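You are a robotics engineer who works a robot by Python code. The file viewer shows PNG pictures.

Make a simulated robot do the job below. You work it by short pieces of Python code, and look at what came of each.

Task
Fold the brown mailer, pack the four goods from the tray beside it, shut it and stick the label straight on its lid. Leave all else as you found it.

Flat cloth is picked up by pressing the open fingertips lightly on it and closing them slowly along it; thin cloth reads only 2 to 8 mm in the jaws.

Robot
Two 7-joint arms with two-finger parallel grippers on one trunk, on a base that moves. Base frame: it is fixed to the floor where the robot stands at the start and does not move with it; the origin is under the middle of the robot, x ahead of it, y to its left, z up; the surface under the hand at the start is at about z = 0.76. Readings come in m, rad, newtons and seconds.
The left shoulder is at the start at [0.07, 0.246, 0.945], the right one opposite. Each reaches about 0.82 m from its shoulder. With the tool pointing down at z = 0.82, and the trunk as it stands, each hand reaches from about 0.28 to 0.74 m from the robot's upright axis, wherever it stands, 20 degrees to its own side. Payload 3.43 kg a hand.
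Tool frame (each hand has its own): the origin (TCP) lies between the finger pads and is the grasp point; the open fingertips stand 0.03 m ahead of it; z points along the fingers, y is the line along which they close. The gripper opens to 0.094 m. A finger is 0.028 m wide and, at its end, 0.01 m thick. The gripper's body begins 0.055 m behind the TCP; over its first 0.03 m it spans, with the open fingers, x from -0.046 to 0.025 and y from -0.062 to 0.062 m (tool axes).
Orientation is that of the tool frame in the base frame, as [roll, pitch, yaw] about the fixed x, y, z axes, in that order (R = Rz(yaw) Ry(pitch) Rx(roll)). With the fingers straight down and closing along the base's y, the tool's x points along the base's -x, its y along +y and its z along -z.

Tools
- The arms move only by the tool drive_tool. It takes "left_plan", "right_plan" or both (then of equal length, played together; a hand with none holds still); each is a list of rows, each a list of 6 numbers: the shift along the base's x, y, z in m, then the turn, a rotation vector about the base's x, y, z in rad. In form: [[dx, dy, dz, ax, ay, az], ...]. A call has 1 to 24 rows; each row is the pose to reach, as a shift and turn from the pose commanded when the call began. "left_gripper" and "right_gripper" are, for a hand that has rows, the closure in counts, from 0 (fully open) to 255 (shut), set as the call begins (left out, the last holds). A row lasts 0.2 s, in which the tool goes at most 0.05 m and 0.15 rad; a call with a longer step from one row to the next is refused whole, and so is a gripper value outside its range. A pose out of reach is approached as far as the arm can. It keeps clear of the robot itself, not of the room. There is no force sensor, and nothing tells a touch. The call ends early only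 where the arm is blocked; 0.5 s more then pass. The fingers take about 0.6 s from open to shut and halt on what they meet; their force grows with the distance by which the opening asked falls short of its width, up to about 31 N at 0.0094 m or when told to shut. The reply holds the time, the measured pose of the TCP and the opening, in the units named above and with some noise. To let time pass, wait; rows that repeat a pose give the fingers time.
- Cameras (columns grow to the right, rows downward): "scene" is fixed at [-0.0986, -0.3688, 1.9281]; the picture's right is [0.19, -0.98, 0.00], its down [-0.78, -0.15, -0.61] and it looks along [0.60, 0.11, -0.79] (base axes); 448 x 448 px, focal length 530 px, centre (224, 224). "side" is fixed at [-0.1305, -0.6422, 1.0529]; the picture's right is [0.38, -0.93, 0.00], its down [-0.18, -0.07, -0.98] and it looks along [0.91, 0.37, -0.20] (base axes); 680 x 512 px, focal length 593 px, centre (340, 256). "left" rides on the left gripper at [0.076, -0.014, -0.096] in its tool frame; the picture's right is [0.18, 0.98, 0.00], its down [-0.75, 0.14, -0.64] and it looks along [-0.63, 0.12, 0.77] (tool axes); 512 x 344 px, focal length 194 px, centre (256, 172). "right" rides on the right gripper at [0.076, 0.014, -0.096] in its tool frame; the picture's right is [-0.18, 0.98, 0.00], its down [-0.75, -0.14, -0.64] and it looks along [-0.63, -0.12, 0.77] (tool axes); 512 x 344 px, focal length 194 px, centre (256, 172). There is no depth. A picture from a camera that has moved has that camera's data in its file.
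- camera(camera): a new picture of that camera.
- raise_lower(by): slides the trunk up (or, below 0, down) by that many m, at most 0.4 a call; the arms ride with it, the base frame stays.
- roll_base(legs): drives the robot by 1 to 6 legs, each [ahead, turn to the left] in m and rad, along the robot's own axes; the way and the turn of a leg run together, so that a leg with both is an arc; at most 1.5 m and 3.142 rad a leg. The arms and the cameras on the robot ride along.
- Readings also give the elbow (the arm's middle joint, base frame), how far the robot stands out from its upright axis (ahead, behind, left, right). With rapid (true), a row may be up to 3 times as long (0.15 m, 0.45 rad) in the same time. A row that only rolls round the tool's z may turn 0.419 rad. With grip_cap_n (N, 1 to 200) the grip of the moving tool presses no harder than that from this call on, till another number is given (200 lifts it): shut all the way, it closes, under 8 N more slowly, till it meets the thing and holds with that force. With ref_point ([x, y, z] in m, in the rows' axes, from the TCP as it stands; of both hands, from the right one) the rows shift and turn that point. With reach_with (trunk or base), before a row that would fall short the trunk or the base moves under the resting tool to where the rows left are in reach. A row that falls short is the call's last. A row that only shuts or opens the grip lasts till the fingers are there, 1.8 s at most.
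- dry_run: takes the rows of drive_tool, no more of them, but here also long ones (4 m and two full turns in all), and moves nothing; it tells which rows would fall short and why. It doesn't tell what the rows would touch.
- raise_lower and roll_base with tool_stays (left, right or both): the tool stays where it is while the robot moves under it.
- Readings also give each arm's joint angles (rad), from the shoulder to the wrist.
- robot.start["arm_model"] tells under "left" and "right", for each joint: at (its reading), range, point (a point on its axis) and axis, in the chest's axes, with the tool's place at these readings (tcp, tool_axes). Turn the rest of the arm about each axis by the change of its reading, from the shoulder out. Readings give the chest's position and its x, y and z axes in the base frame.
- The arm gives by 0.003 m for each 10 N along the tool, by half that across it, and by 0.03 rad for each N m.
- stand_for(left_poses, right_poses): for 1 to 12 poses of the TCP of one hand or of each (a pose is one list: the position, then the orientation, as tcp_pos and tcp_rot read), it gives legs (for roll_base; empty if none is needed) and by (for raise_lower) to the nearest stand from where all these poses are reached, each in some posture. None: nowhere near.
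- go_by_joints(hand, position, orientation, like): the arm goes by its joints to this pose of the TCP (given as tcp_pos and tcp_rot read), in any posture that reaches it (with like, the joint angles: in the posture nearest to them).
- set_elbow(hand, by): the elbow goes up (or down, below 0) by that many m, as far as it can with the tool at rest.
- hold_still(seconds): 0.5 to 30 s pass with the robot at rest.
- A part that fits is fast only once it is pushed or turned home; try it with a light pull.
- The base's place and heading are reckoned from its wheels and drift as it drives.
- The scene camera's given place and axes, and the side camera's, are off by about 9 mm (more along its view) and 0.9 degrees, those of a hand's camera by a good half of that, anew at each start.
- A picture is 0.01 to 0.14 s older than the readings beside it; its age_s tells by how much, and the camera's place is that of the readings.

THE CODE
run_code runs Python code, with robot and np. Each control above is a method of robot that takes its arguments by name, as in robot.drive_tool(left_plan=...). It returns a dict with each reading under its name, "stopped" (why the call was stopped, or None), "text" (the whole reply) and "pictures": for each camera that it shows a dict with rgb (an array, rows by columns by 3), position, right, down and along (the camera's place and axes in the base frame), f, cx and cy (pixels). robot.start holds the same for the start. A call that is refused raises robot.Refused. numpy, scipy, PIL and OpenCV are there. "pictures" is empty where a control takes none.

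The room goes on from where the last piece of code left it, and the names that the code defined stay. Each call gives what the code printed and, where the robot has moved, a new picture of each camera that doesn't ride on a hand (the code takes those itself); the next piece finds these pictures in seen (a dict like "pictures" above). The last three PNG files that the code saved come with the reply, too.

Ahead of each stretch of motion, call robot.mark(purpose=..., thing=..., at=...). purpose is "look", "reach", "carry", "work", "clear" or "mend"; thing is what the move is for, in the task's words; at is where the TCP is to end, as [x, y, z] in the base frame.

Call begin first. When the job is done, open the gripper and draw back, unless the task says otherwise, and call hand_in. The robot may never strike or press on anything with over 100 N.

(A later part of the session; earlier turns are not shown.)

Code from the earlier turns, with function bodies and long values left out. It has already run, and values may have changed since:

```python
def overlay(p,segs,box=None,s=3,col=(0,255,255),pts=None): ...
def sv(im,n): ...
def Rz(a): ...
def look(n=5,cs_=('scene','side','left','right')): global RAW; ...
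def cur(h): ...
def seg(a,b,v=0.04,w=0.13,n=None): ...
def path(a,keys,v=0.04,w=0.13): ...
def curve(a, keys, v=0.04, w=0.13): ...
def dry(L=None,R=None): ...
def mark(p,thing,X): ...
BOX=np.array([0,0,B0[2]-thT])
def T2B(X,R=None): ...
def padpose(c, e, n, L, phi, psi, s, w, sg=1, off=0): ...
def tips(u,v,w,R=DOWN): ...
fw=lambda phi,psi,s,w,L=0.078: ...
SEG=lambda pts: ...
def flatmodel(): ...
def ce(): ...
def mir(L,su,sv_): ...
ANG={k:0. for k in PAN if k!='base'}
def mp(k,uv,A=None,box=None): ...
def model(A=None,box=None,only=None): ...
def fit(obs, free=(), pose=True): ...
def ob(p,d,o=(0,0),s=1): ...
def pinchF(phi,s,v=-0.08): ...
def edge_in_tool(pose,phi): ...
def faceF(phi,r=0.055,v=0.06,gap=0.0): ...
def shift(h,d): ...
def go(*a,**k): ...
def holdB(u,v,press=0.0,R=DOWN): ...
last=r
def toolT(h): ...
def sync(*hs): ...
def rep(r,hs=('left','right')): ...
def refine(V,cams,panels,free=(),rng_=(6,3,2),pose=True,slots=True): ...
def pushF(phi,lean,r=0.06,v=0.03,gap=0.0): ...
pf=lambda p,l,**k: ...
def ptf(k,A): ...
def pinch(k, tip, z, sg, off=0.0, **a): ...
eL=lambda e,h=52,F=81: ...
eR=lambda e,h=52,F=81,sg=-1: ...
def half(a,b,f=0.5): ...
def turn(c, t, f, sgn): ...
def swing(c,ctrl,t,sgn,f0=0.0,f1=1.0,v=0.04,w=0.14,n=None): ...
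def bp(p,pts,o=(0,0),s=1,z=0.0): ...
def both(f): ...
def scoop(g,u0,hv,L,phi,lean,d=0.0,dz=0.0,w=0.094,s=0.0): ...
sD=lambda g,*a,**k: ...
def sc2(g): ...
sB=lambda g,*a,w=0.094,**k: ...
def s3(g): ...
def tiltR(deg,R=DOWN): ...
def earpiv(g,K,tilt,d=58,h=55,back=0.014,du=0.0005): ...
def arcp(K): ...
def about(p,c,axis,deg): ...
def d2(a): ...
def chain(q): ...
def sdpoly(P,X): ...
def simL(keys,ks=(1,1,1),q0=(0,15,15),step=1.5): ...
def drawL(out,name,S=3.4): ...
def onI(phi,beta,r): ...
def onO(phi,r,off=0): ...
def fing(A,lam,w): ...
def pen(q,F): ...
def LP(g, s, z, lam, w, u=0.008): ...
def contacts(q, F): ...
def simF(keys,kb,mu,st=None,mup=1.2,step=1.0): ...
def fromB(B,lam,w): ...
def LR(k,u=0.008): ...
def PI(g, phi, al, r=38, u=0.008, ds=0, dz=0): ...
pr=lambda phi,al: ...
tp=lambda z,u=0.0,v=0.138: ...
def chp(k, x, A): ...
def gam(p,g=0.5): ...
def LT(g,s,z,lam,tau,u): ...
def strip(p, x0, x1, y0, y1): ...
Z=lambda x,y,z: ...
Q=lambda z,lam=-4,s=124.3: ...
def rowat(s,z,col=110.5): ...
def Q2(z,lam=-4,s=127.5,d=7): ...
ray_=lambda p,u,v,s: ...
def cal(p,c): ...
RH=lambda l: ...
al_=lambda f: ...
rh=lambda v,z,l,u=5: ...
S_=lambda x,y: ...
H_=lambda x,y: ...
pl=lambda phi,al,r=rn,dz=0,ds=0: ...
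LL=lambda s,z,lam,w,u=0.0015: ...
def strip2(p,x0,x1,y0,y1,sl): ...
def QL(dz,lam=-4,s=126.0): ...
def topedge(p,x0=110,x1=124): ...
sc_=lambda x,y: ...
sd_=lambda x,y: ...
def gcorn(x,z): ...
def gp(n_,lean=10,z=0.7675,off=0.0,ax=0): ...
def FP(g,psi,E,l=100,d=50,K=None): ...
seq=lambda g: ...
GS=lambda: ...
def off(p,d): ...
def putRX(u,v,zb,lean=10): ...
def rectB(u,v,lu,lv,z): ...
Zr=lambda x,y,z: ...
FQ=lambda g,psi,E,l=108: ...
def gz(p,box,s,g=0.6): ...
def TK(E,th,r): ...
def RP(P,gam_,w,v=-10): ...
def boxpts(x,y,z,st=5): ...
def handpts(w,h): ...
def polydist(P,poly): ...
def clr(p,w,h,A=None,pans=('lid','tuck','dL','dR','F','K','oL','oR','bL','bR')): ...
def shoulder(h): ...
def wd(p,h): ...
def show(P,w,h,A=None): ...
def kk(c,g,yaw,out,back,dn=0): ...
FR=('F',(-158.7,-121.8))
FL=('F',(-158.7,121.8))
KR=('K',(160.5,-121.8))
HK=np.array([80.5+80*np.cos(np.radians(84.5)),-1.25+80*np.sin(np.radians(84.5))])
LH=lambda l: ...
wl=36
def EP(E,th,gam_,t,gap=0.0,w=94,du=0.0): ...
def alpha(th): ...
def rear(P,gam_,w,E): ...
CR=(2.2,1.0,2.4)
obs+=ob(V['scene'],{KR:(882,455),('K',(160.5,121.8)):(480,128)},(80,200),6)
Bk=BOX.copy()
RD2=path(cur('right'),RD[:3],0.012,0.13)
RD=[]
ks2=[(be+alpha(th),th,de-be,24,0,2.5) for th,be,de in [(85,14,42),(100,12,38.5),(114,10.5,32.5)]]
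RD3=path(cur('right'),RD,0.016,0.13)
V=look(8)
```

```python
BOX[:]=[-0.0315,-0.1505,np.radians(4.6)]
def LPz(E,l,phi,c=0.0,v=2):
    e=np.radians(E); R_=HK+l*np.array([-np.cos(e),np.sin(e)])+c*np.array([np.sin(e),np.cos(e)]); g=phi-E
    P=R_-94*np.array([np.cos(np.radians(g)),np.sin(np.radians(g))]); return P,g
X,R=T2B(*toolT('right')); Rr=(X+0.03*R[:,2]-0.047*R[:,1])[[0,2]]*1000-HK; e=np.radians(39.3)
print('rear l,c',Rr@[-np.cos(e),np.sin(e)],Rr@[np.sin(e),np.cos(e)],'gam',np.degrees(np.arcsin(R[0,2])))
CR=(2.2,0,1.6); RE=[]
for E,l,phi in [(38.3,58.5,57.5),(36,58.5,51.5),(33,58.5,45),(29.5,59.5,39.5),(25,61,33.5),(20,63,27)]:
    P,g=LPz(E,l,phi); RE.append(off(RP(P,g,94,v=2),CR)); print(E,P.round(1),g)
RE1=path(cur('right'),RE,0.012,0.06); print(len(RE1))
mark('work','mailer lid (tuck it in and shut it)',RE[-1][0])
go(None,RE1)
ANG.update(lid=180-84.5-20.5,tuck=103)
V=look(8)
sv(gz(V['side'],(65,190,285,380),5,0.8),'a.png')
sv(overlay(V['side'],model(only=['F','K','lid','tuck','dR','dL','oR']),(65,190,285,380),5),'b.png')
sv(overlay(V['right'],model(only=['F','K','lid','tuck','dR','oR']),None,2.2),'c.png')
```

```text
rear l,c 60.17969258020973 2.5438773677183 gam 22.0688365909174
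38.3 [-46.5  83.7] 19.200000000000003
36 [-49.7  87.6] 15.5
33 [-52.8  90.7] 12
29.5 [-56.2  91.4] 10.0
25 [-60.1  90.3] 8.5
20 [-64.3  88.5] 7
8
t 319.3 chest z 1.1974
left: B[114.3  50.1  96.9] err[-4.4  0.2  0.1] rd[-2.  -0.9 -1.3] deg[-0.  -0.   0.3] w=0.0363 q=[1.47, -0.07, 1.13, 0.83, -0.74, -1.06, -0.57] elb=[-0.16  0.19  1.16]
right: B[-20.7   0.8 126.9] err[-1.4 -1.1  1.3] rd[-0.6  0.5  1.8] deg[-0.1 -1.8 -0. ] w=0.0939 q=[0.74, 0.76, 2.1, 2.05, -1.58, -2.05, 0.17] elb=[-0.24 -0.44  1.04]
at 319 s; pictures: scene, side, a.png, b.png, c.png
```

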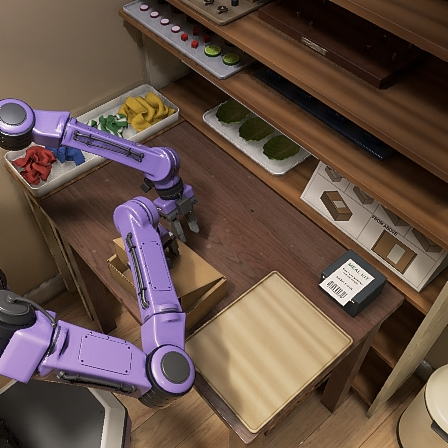

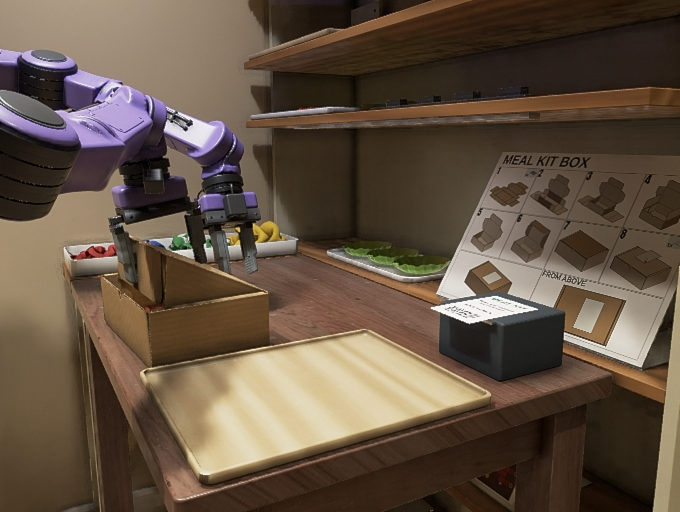

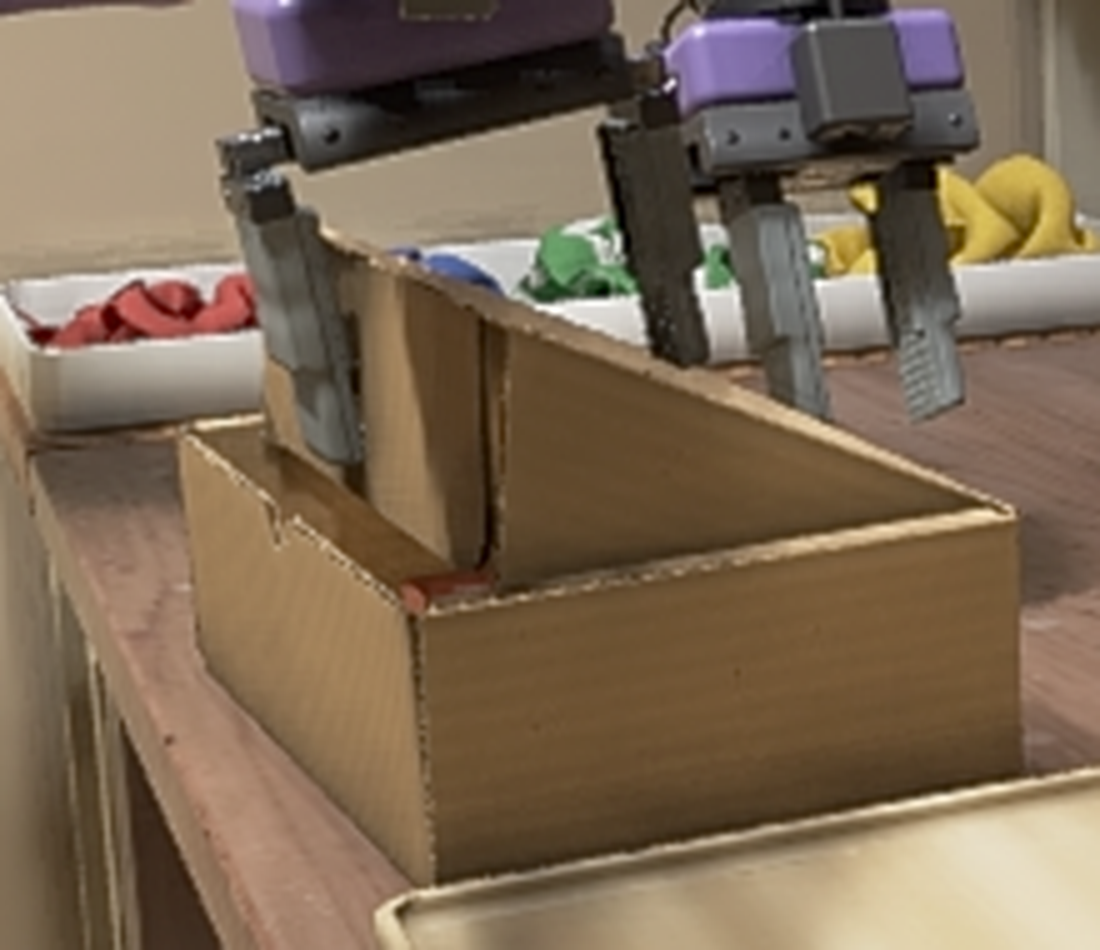

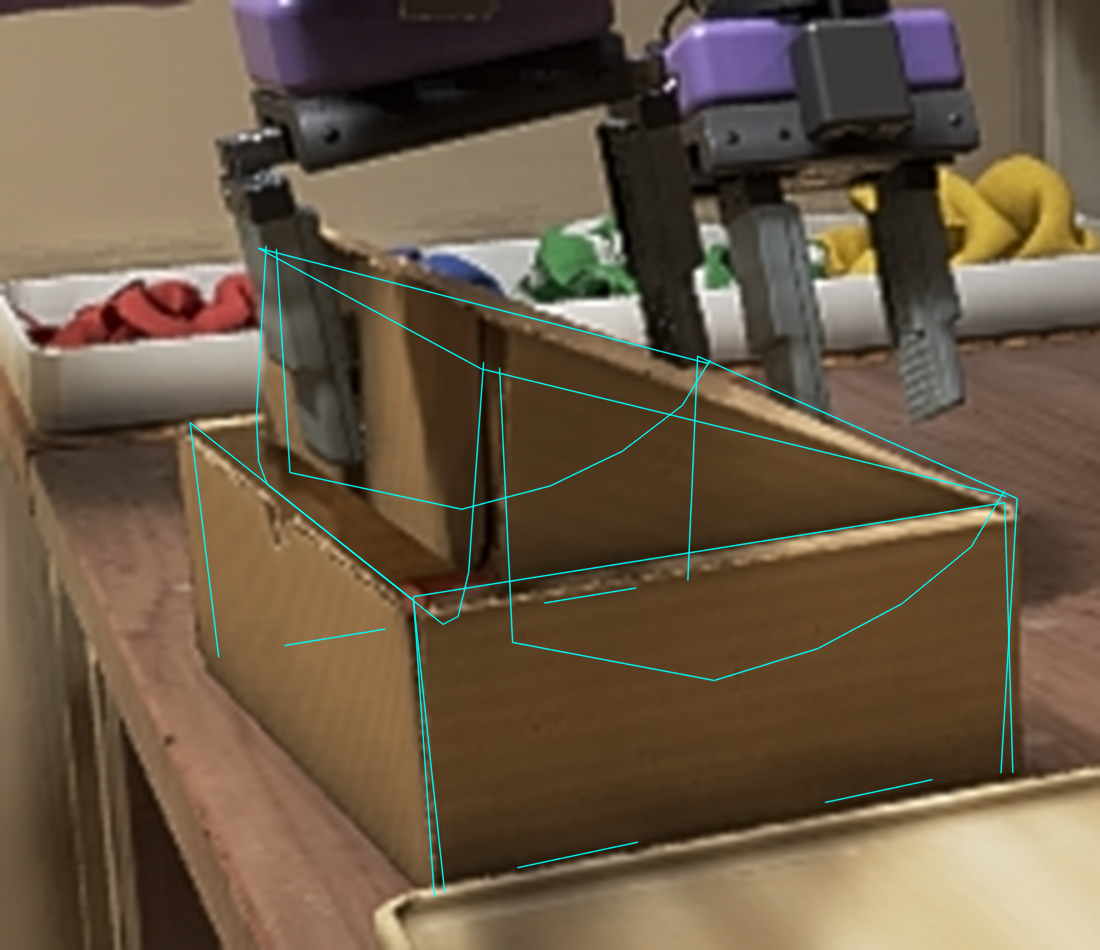

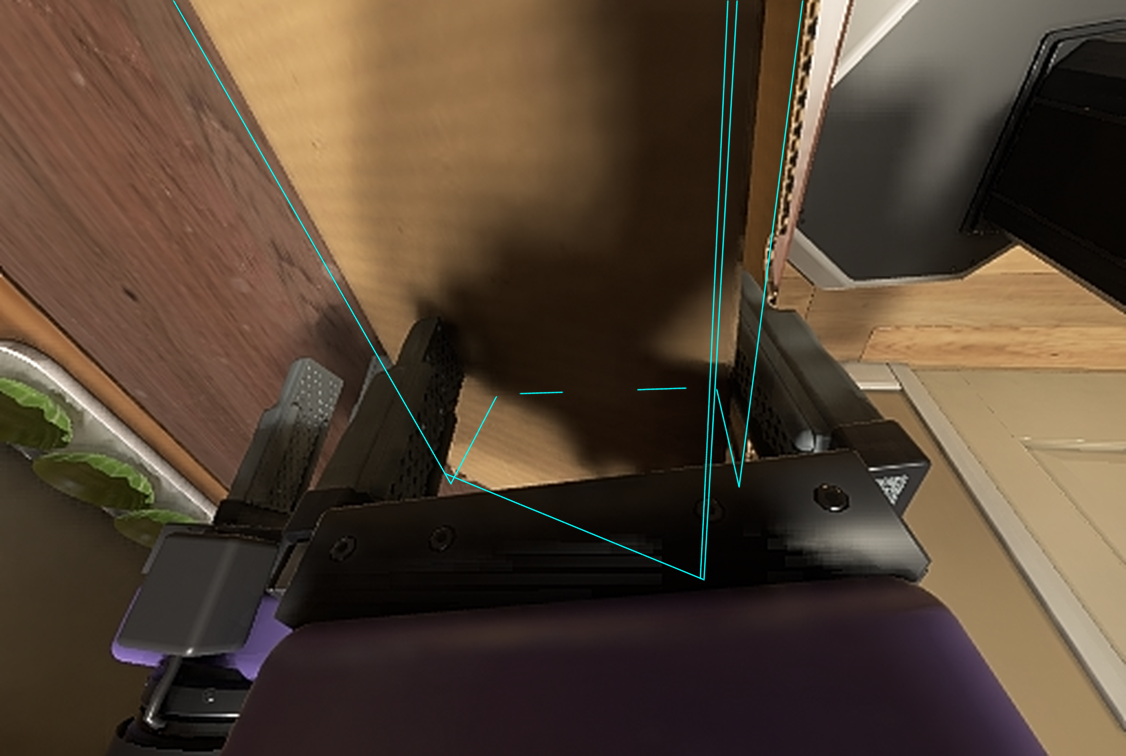

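```python
RE=[]
for E,l,phi in [(16,64.5,22),(12,66,16),(7.5,68,9),(3,70,0),(0,71,-7)]:
    P,g=LPz(E,l,phi); RE.append(off(RP(P,g,94,v=2),CR)); print(E,P.round(1),g)
RE2=path(cur('right'),RE,0.012,0.06); print(len(RE2))
go(None,RE2)
ANG.update(lid=180-84.5-4,tuck=85)
V=look(8)
sv(gz(V['side'],(65,190,285,380),5,0.8),'a.png')
sv(overlay(V['side'],model(only=['F','K','lid','oR']),(65,190,285,380),5),'b.png')
sv(overlay(V['right'],model(only=['F','K','lid','oR']),None,2.2),'c.png')
```

```text
16 [-67.3  86.3] 6
12 [-70.2  85.5] 4
7.5 [-73.2  84.8] 1.5
3 [-75.6  87. ] -3
0 [-76.1  89.8] -7
7
t 321.3 chest z 1.1961
left: B[114.   51.1  97.5] err[-4.8  1.2  0.7] rd[-4.2 -0.8  2.2] deg[ 0.1 -0.1  0.3] w=0.0363 q=[1.47, -0.07, 1.13, 0.83, -0.74, -1.06, -0.56] elb=[-0.16  0.19  1.16]
right: B[-20.8   1.7 131.7] err[ 2.8  0.1 16.2] rd[ 1.4 -0.1 17.1] deg[ 0.5 -7.8 -0.1] w=0.0944 q=[0.81, 0.73, 2.08, 1.96, -1.36, -2.14, 0.19] elb=[-0.22 -0.43  1.05]
at 321 s; pictures: scene, side, a.png, b.png, c.png
```

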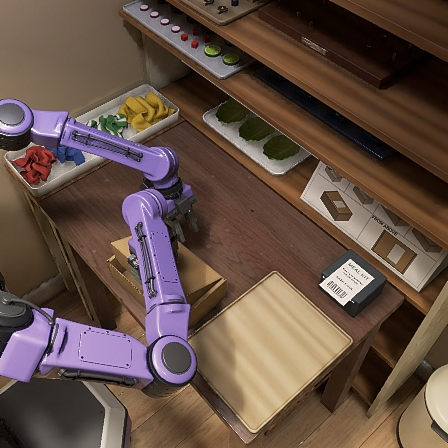

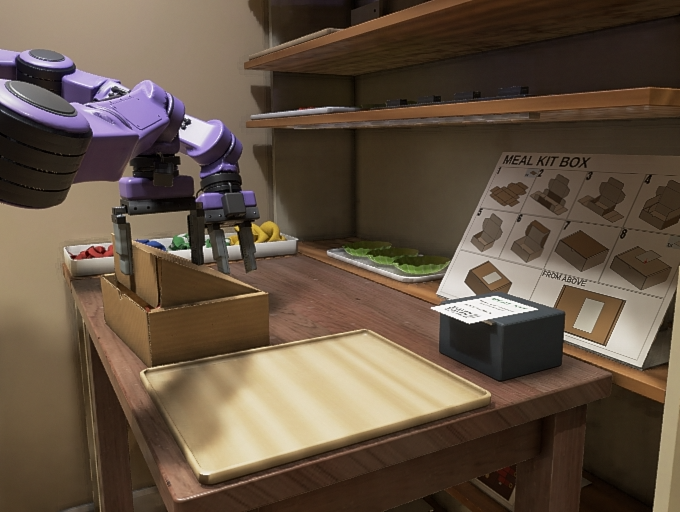

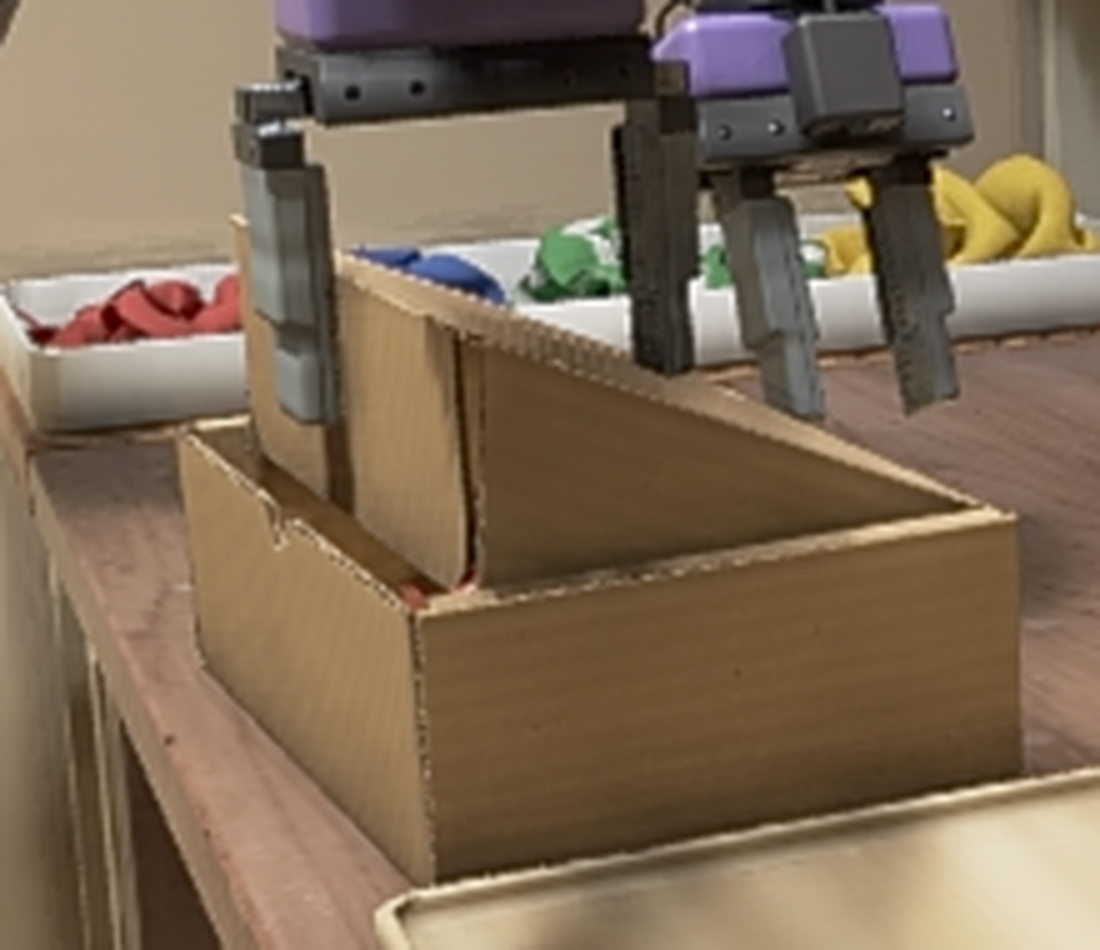

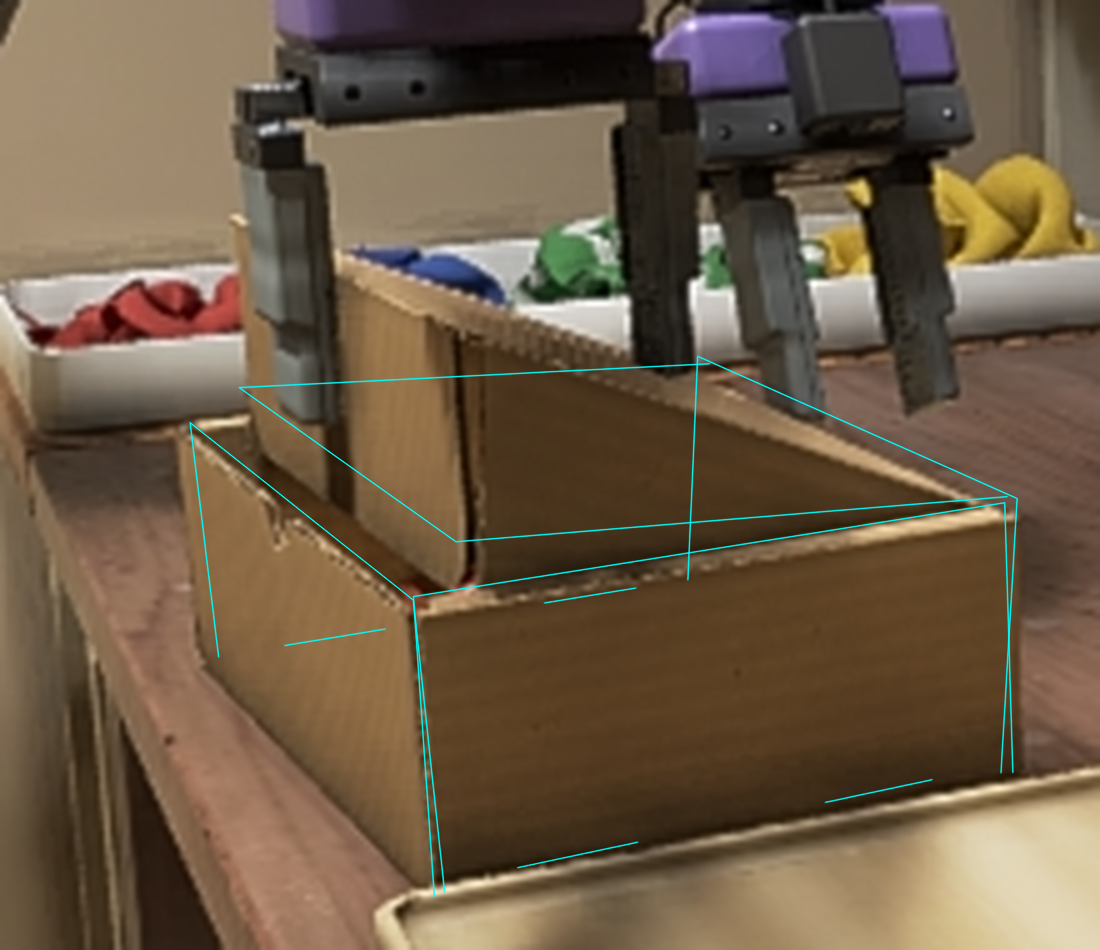

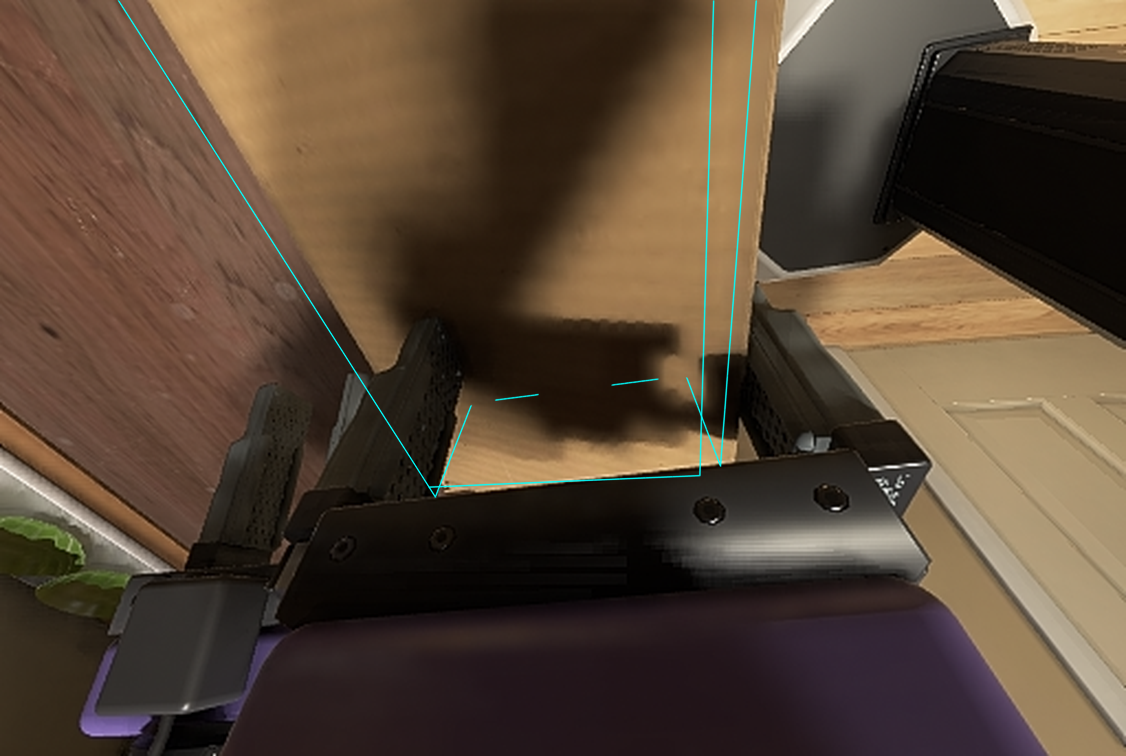

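```python
V=look(8)
sv(gz(V['left'],(0,0,512,344),2.2,0.7),'a.png')
sv(gz(V['scene'],(90,210,240,350),7,0.7),'b.png')
sv(gz(V['side'],(130,270,280,330),7.5,0.7),'c.png')
```

```text
at 321 s; pictures: a.png, b.png, c.png
```

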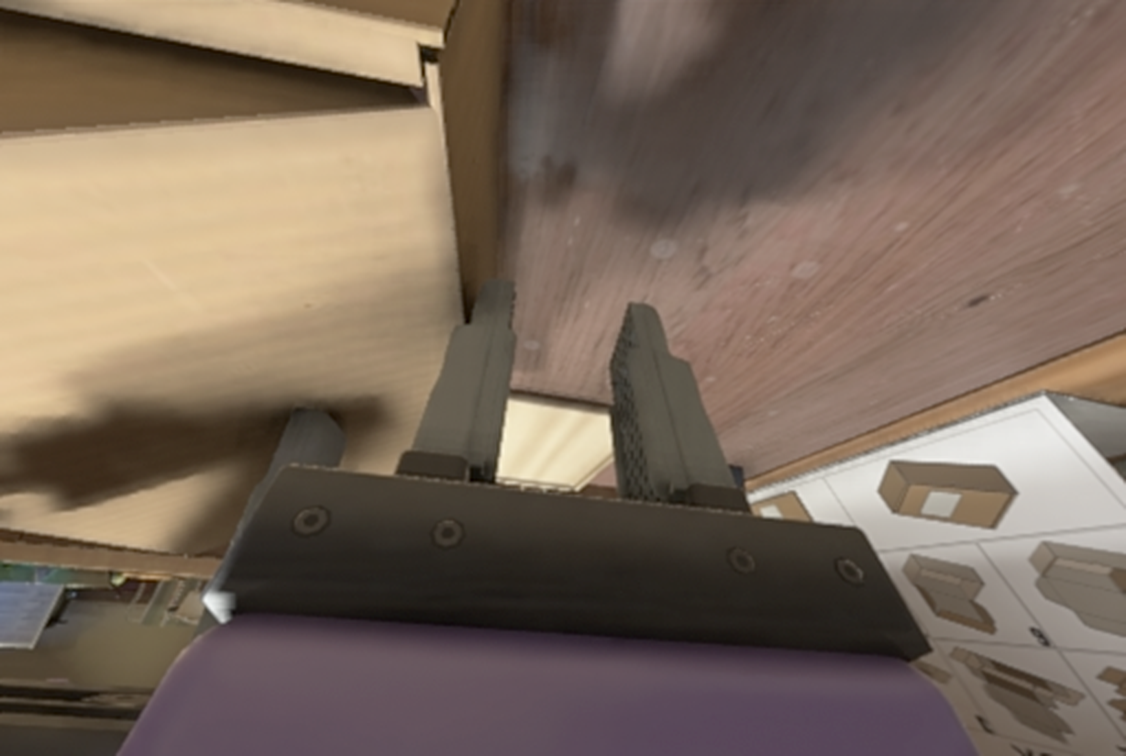

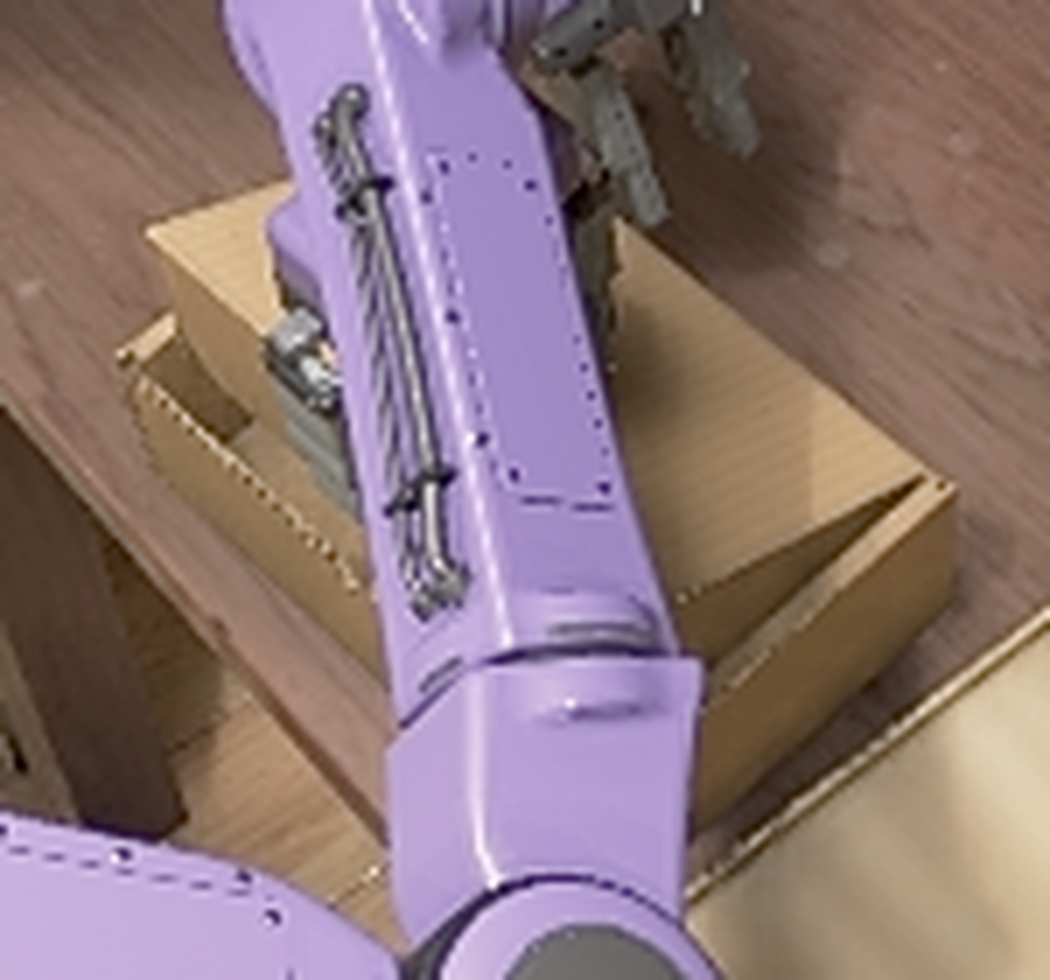

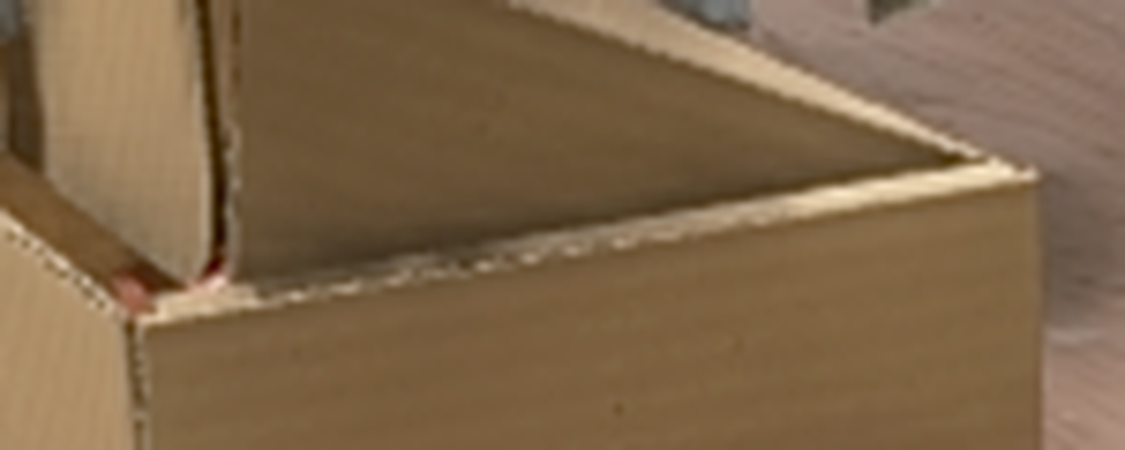

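```python
RE=[]
for E,l,phi in [(22,60,27.5)]:
    P,g=LPz(E,l,phi); RE.append(off(RP(P,g,94,v=2),CR)); print(E,P.round(1),g)
mark('mend','mailer lid (ease the wedged hand)',RE[-1][0])
go(None,path(cur('right'),RE,0.008,0.06))
V=look(4,('side',)); a=gz(V['side'],(65,190,285,380),2.6,0.8)
RE=[]
for E,l,phi in [(18,59,27.5),(14.5,59,27.5)]:
    P,g=LPz(E,l,phi); RE.append(off(RP(P,g,94,v=2),CR)); print(E,P.round(1),g)
mark('work','mailer lid (tuck it in and shut it)',RE[-1][0])
go(None,path(cur('right'),RE,0.008,0.06))
V=look(6)
sv(np.hstack([a,gz(V['side'],(65,190,285,380),2.6,0.8)]),'a.png')
ANG.update(lid=180-84.5-18,tuck=108)
sv(overlay(V['side'],model(only=['F','K','lid','tuck','dR','oR']),(65,190,285,380),5),'b.png')
```

```text
22 [-61.   91.8] 5.5
t 322.7 chest z 1.1936
left: B[116.6  51.   96.1] err[-2.2  1.3 -0.7] rd[-0.4 -0.3  0.5] deg[ 0.2 -0.2  0.5] w=0.0355 q=[1.48, -0.07, 1.12, 0.83, -0.74, -1.06, -0.56] elb=[-0.16  0.19  1.16]
right: B[-17.2   0.3 126.3] err[-2.1 -1.7 -1.5] rd[-1.9  0.7 -1.1] deg[-0.2 -0.   0.2] w=0.0943 q=[0.77, 0.74, 2.09, 2.01, -1.49, -2.07, 0.17] elb=[-0.23 -0.44  1.04]
18 [-60.7  81.1] 9.5
14.5 [-60.5  72. ] 13.0
t 323.9 chest z 1.1958
left: B[116.6  50.9  96.2] err[-2.1  1.3 -0.6] rd[-0.2 -0.4  0.6] deg[ 0.2 -0.2  0.4] w=0.0354 q=[1.48, -0.07, 1.12, 0.83, -0.75, -1.06, -0.56] elb=[-0.16  0.19  1.16]
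right: B[-21.1   0.9 112.2] err[-1.8 -1.1 -1.2] rd[-0.7 -0.6 -0.5] deg[-0.2 -0.5  0.2] w=0.0943 q=[0.67, 0.78, 2.1, 2.09, -1.74, -1.96, 0.13] elb=[-0.25 -0.45  1.03]
at 324 s; pictures: scene, side, a.png, b.png
```

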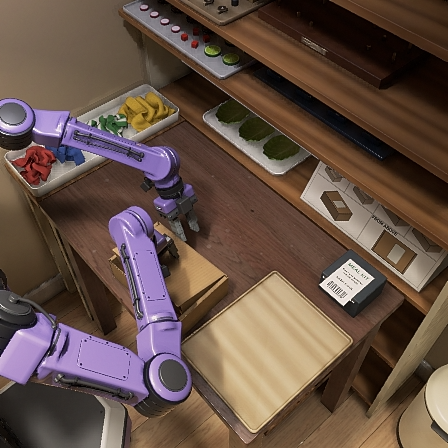

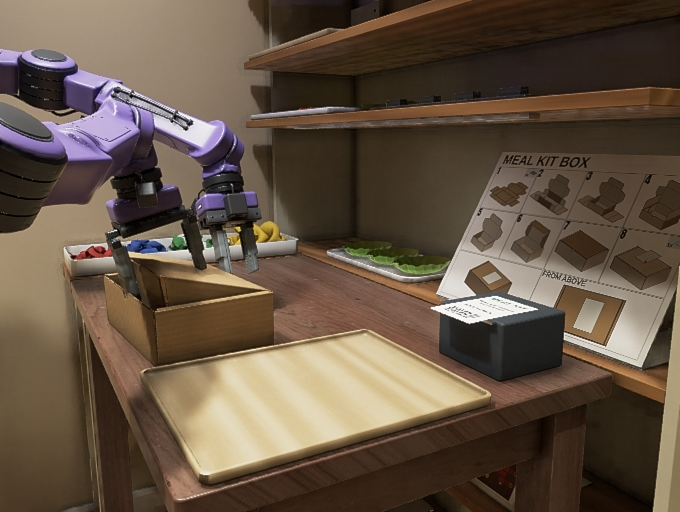

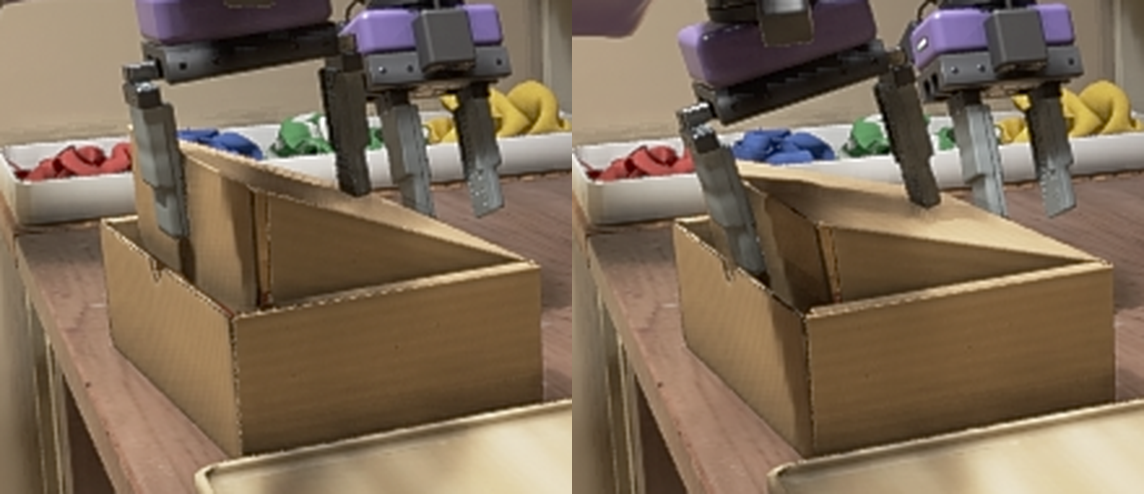

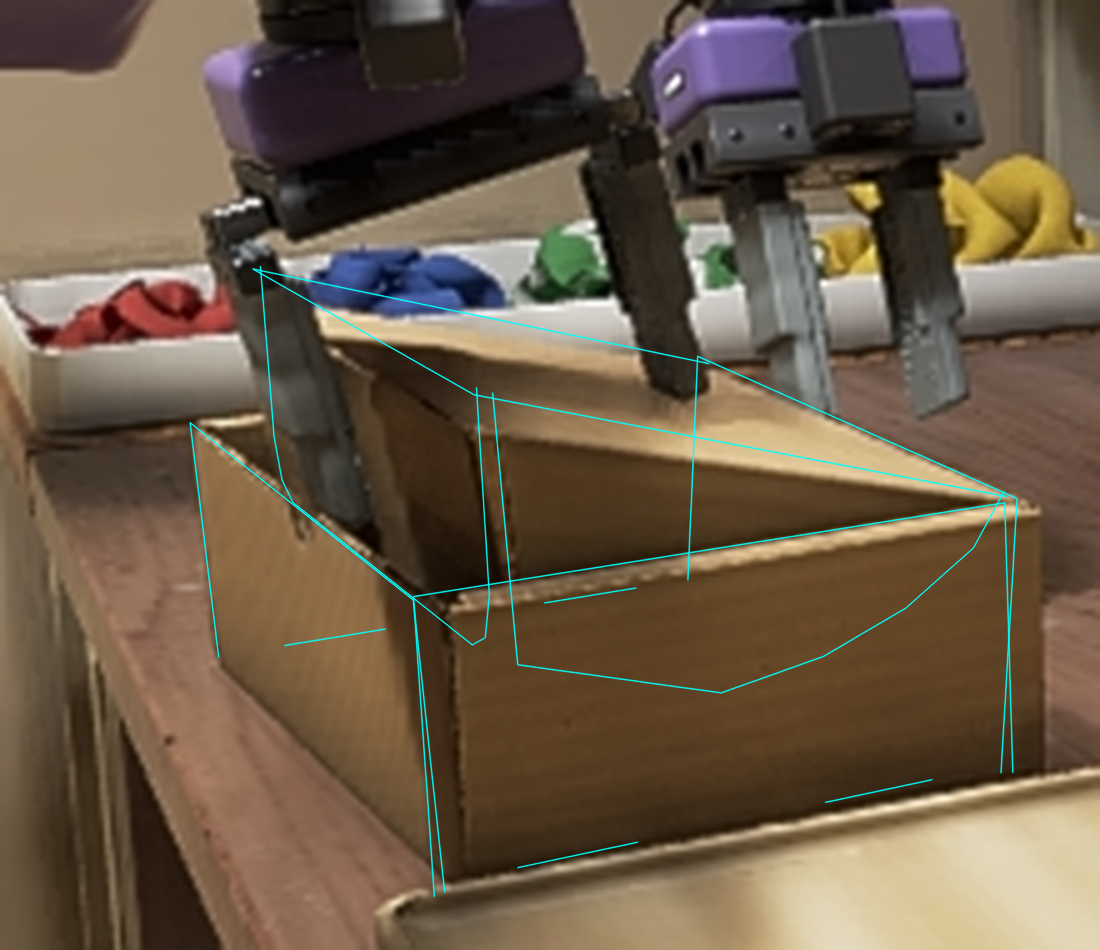

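```python
obs=ob(V['side'],{FR:(451,607),FL:(196,425),('oR',(82.3,-204)):(1040,511),('F',(-80.5,121.8)):(220,665),('lid',(317,-113.5)):(472,428),('lid',(160.5,-113.5)):(1010,500)},(65,190),5)
ANG.update(K=88,lid=180-88-14.5,tuck=110)
fit(obs,('K','lid'))
HK=np.array([80.5+80*np.cos(np.radians(ANG['K'])),-1.25+80*np.sin(np.radians(ANG['K']))]); print(HK,180-ANG['K']-ANG['lid'])
rep(last)
sv(overlay(V['side'],model(only=['F','K','lid','tuck','dR','oR']),(65,190,285,380),5),'b.png')
sv(overlay(V['left'],model(only=['K','lid','oL','dL']),None,2.2),'c.png')
sv(overlay(V['right'],model(only=['F','K','lid','oR']),None,2.2),'a.png')
```

```text
BOX [-0.0283 -0.1603] 6.28 {'K': np.float64(90.5), 'lid': np.float64(73.9)} res [0.2, 0.1, -0.2, 1.0, -0.8, -1.2, 0.8, 0.4, 0.0, 0.0, 0.0, 0.4]
[79.76826215 78.74665343] 15.601521981409903
left: B[115.9  57.6  96.2] err[-2.1  1.3 -0.6] rd[-0.2 -0.4  0.6] deg[ 0.2 -0.2  0.4] w=0.0354 q=[1.48, -0.07, 1.12, 0.83, -0.75, -1.06, -0.56] elb=[-0.16  0.19  1.16]
right: B[-23.3  11.6 112.2] err[-1.8 -1.1 -1.2] rd[-0.7 -0.6 -0.5] deg[-0.2 -0.5  0.2] w=0.0943 q=[0.67, 0.78, 2.1, 2.09, -1.74, -1.96, 0.13] elb=[-0.25 -0.45  1.03]
at 324 s; pictures: b.png, c.png, a.png
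```

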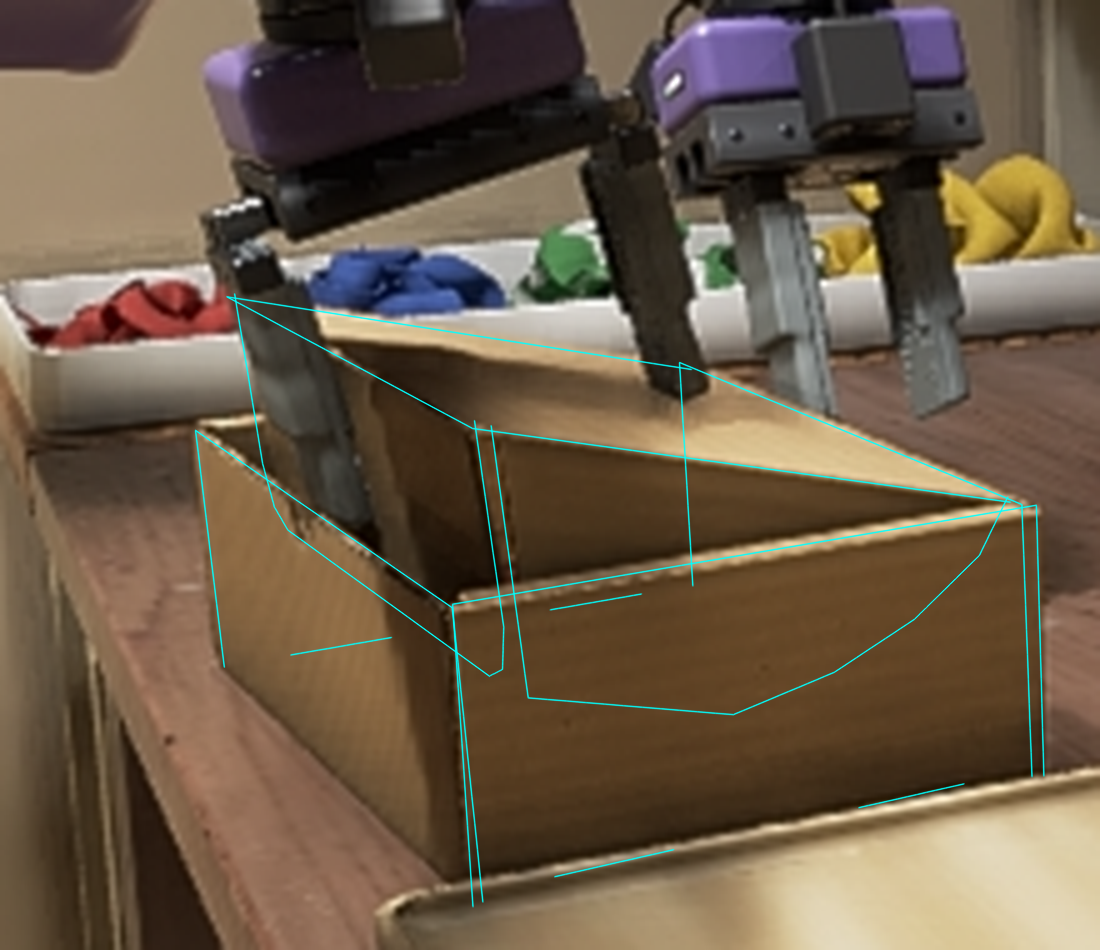

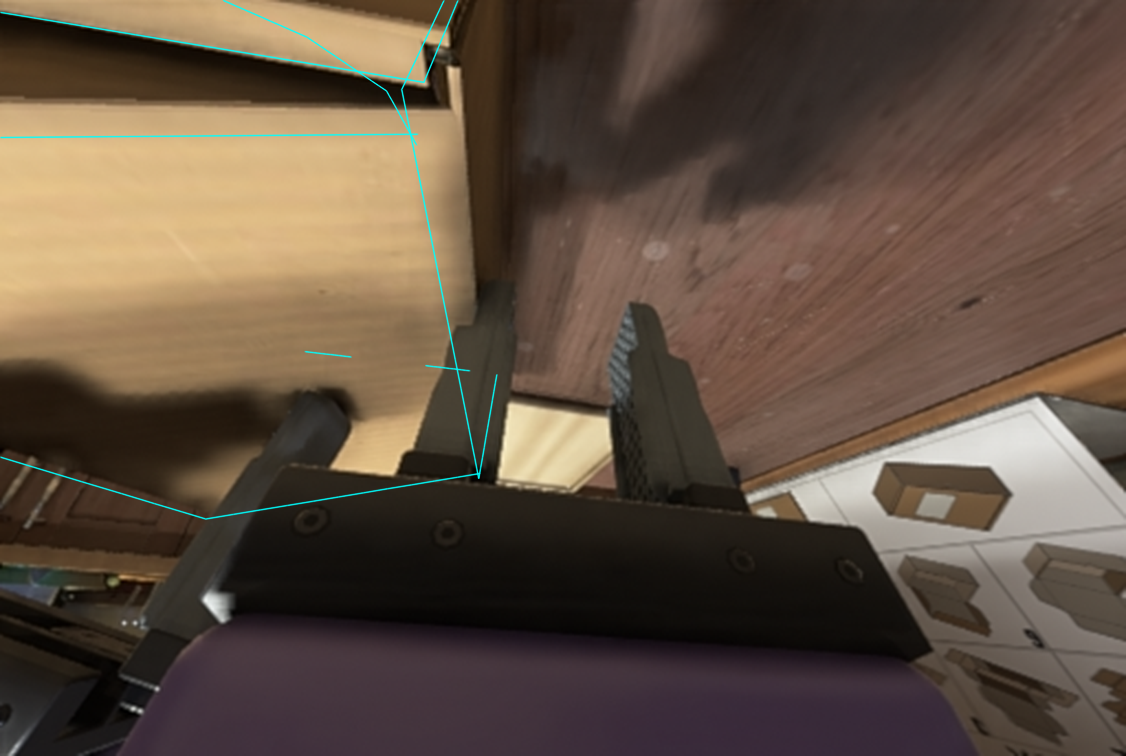

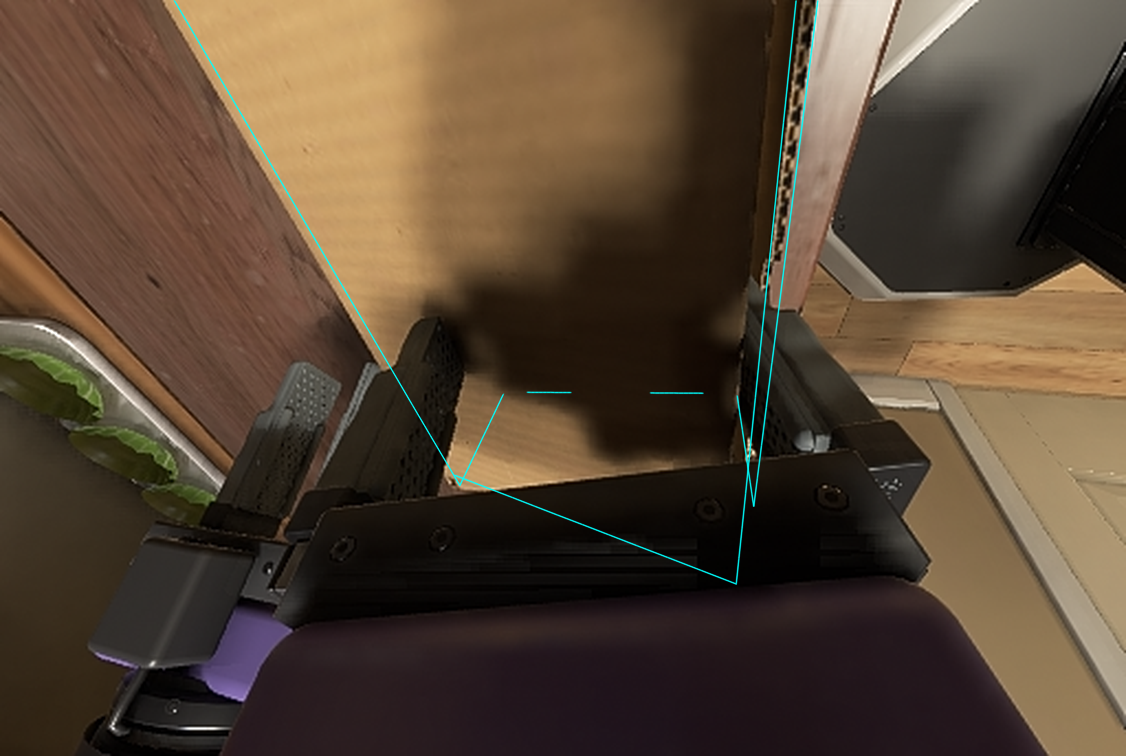

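```python
BOX[:]=[-0.0265,-0.154,np.radians(6.0)]; ANG.update(K=87.5,lid=180-87.5-14.8,tuck=110)
HK=np.array([84.0,79.2])
def LL(E,l,c=0.0,v=78,lean=27):
    e=np.radians(E); Q=HK+l*np.array([-np.cos(e),np.sin(e)])+[0,c]
    return off(tips((Q[0]+8+wl/2)/1000,v/1000,(Q[1]+14*np.sin(np.radians(lean)))/1000,LH(lean)),(2.5,0,0))
c=cur('left'); l5=LL(14.8,116,0.5)
LC=curve(c,[off(c,(6,10,60)),off(l5,(30,0,42)),off(l5,(0,0,18)),l5],0.035,0.13); LC=LC[:-1]+seg(LC[-2],l5,0.015)
show(LC,wl,'left')
dry(LC,None)
c=cur('right'); Pf=c[0]+0.03*c[1][:,2]+0.047*c[1][:,1]; vv=Rz(BOX[2])@[0,1,0]; uu=Rz(BOX[2])@[1,0,0]
def rx(du,dz,dg,dv=0):
    p=about(c,Pf,vv,-dg); return (p[0]+(du*uu+dv*vv+np.array([0,0,dz]))/1000,p[1])
RF=[rx(-0.7,3,2.5),rx(-2.5,10,4),rx(-8,20,4),rx(-17,38,4),rx(-22,62,5,-10),rx(-20,80,7,-40),rx(-12,88,10,-80)]
show(RF,94,'right'); dry(None,RF)
```

```text
1 [108.  58. 128.] [-0.02 -0.38 -0.92] [ 0.04  0.92 -0.38] wd 0.578 (np.float64(14.9), 'f-', 'lid')
2 [ 85.  68. 150.] [-0.01 -0.4  -0.92] [ 0.03  0.91 -0.4 ] wd 0.547 (np.float64(30.5), 'f-', 'lid')
3 [ 56.  78. 162.] [-0.01 -0.43 -0.91] [ 0.02  0.9  -0.43] wd 0.512 (np.float64(34.4), 'f-', 'lid')
4 [ 23.  87. 163.] [-0.   -0.45 -0.9 ] [ 0.01  0.9  -0.45] wd 0.478 (np.float64(26.8), 'f-', 'lid')
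5 [ 16.  88. 156.] [-0.   -0.45 -0.89] [ 0.    0.89 -0.45] wd 0.472 (np.float64(18.3), 'f-', 'lid')
6 [  8.  90. 149.] [-0.   -0.45 -0.89] [ 0.    0.89 -0.45] wd 0.466 (np.float64(9.7), 'f-', 'lid')
7 [  0.  91. 142.] [ 0.   -0.45 -0.89] [ 0.    0.89 -0.45] wd 0.461 (np.float64(1.1), 'f-', 'lid')
7 rows: every row is in reach
1 [-26.   6. 118.] [ 0.27 -0.01 -0.96] [-0.02 -1.   -0.  ] wd 0.357 (np.float64(-0.2), 'f+', 'tuck')
2 [-29.   6. 126.] [ 0.29 -0.01 -0.96] [-0.02 -1.   -0.  ] wd 0.348 (np.float64(0.9), 'f+', 'tuck')
3 [-35.   6. 136.] [ 0.29 -0.01 -0.96] [-0.02 -1.   -0.  ] wd 0.34 (np.float64(5.5), 'f+', 'tuck')
4 [-44.   6. 154.] [ 0.29 -0.01 -0.96] [-0.02 -1.   -0.  ] wd 0.326 (np.float64(11.9), 'f+', 'lid')
5 [-49.  -4. 179.] [ 0.31 -0.01 -0.95] [-0.02 -1.   -0.  ] wd 0.308 (np.float64(23.6), 'f+', 'lid')
6 [-49. -34. 198.] [ 0.34 -0.01 -0.94] [-0.02 -1.   -0.  ] wd 0.293 (np.float64(37.3), 'f+', 'tuck')
7 [-43. -74. 208.] [ 0.39 -0.01 -0.92] [-0.02 -1.   -0.  ] wd 0.285 (np.float64(41.6), 'f+', 'tuck')
7 rows: every row is in reach
at 324 s; pictures: scene, side
```

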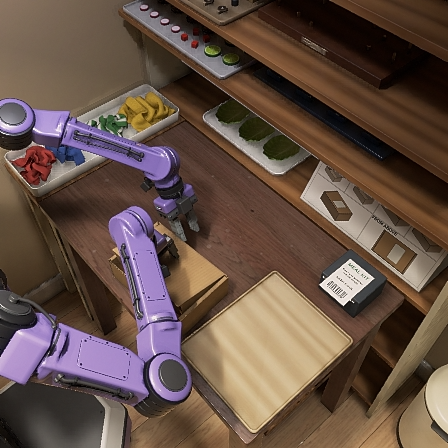

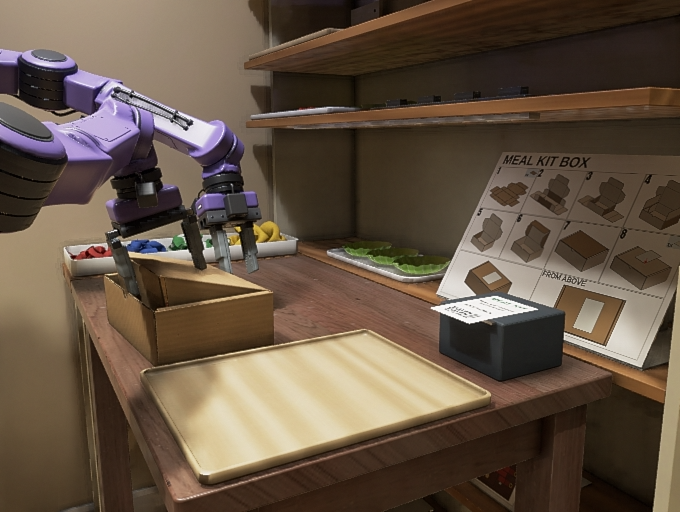

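```python
mark('reach','mailer lid',l5[0])
go(LC,None)
mark('clear','mailer lid',RF[-1][0])
go(None,RF)
V=look(6)
ANG.update(tuck=90)
sv(overlay(V['side'],model(only=['F','K','lid','oR']),(65,190,285,380),5),'b.png')
sv(overlay(V['left'],model(only=['F','K','lid','oL']),None,2.2),'c.png')
sv(overlay(V['right'],model(only=['F','K','lid','oR']),None,2.2),'a.png')
```

```text
t 326.4 chest z 1.194
left: B[ -2.4  92.3 141.6] err[-2.8  0.7 -0.9] rd[-2.4 -1.5 -1. ] deg[0.2 0.  0.3] w=0.0363 q=[1.81, 0.26, 0.96, 1.69, -1.02, -0.65, -0.18] elb=[-0.16  0.29  1.24]
right: B[-27.6   5.7 112.2] err[-3.6 -1.  -1.2] rd[-3.2  0.7 -2.3] deg[-0.3 -0.7  0.5] w=0.0943 q=[0.68, 0.78, 2.1, 2.1, -1.74, -1.96, 0.13] elb=[-0.25 -0.45  1.03]
t 328.4 chest z 1.1952
left: B[ -1.7  90.5 143.2] err[-1.9 -1.   0.8] rd[-1.4 -1.7 -0.6] deg[0.  0.  0.3] w=0.0359 q=[1.8, 0.25, 0.96, 1.69, -1.02, -0.65, -0.18] elb=[-0.16  0.29  1.25]
right: B[-45.7 -76.4 203.9] err[-2.1 -2.9 -3.7] rd[-2.6 -2.1 -2.5] deg[-0.1 -0.2 -0. ] w=0.0943 q=[0.78, 1.23, 2.18, 2.41, -1.66, -1.74, 0.04] elb=[-0.3  -0.53  1.12]
at 328 s; pictures: scene, side, b.png, c.png, a.png
```

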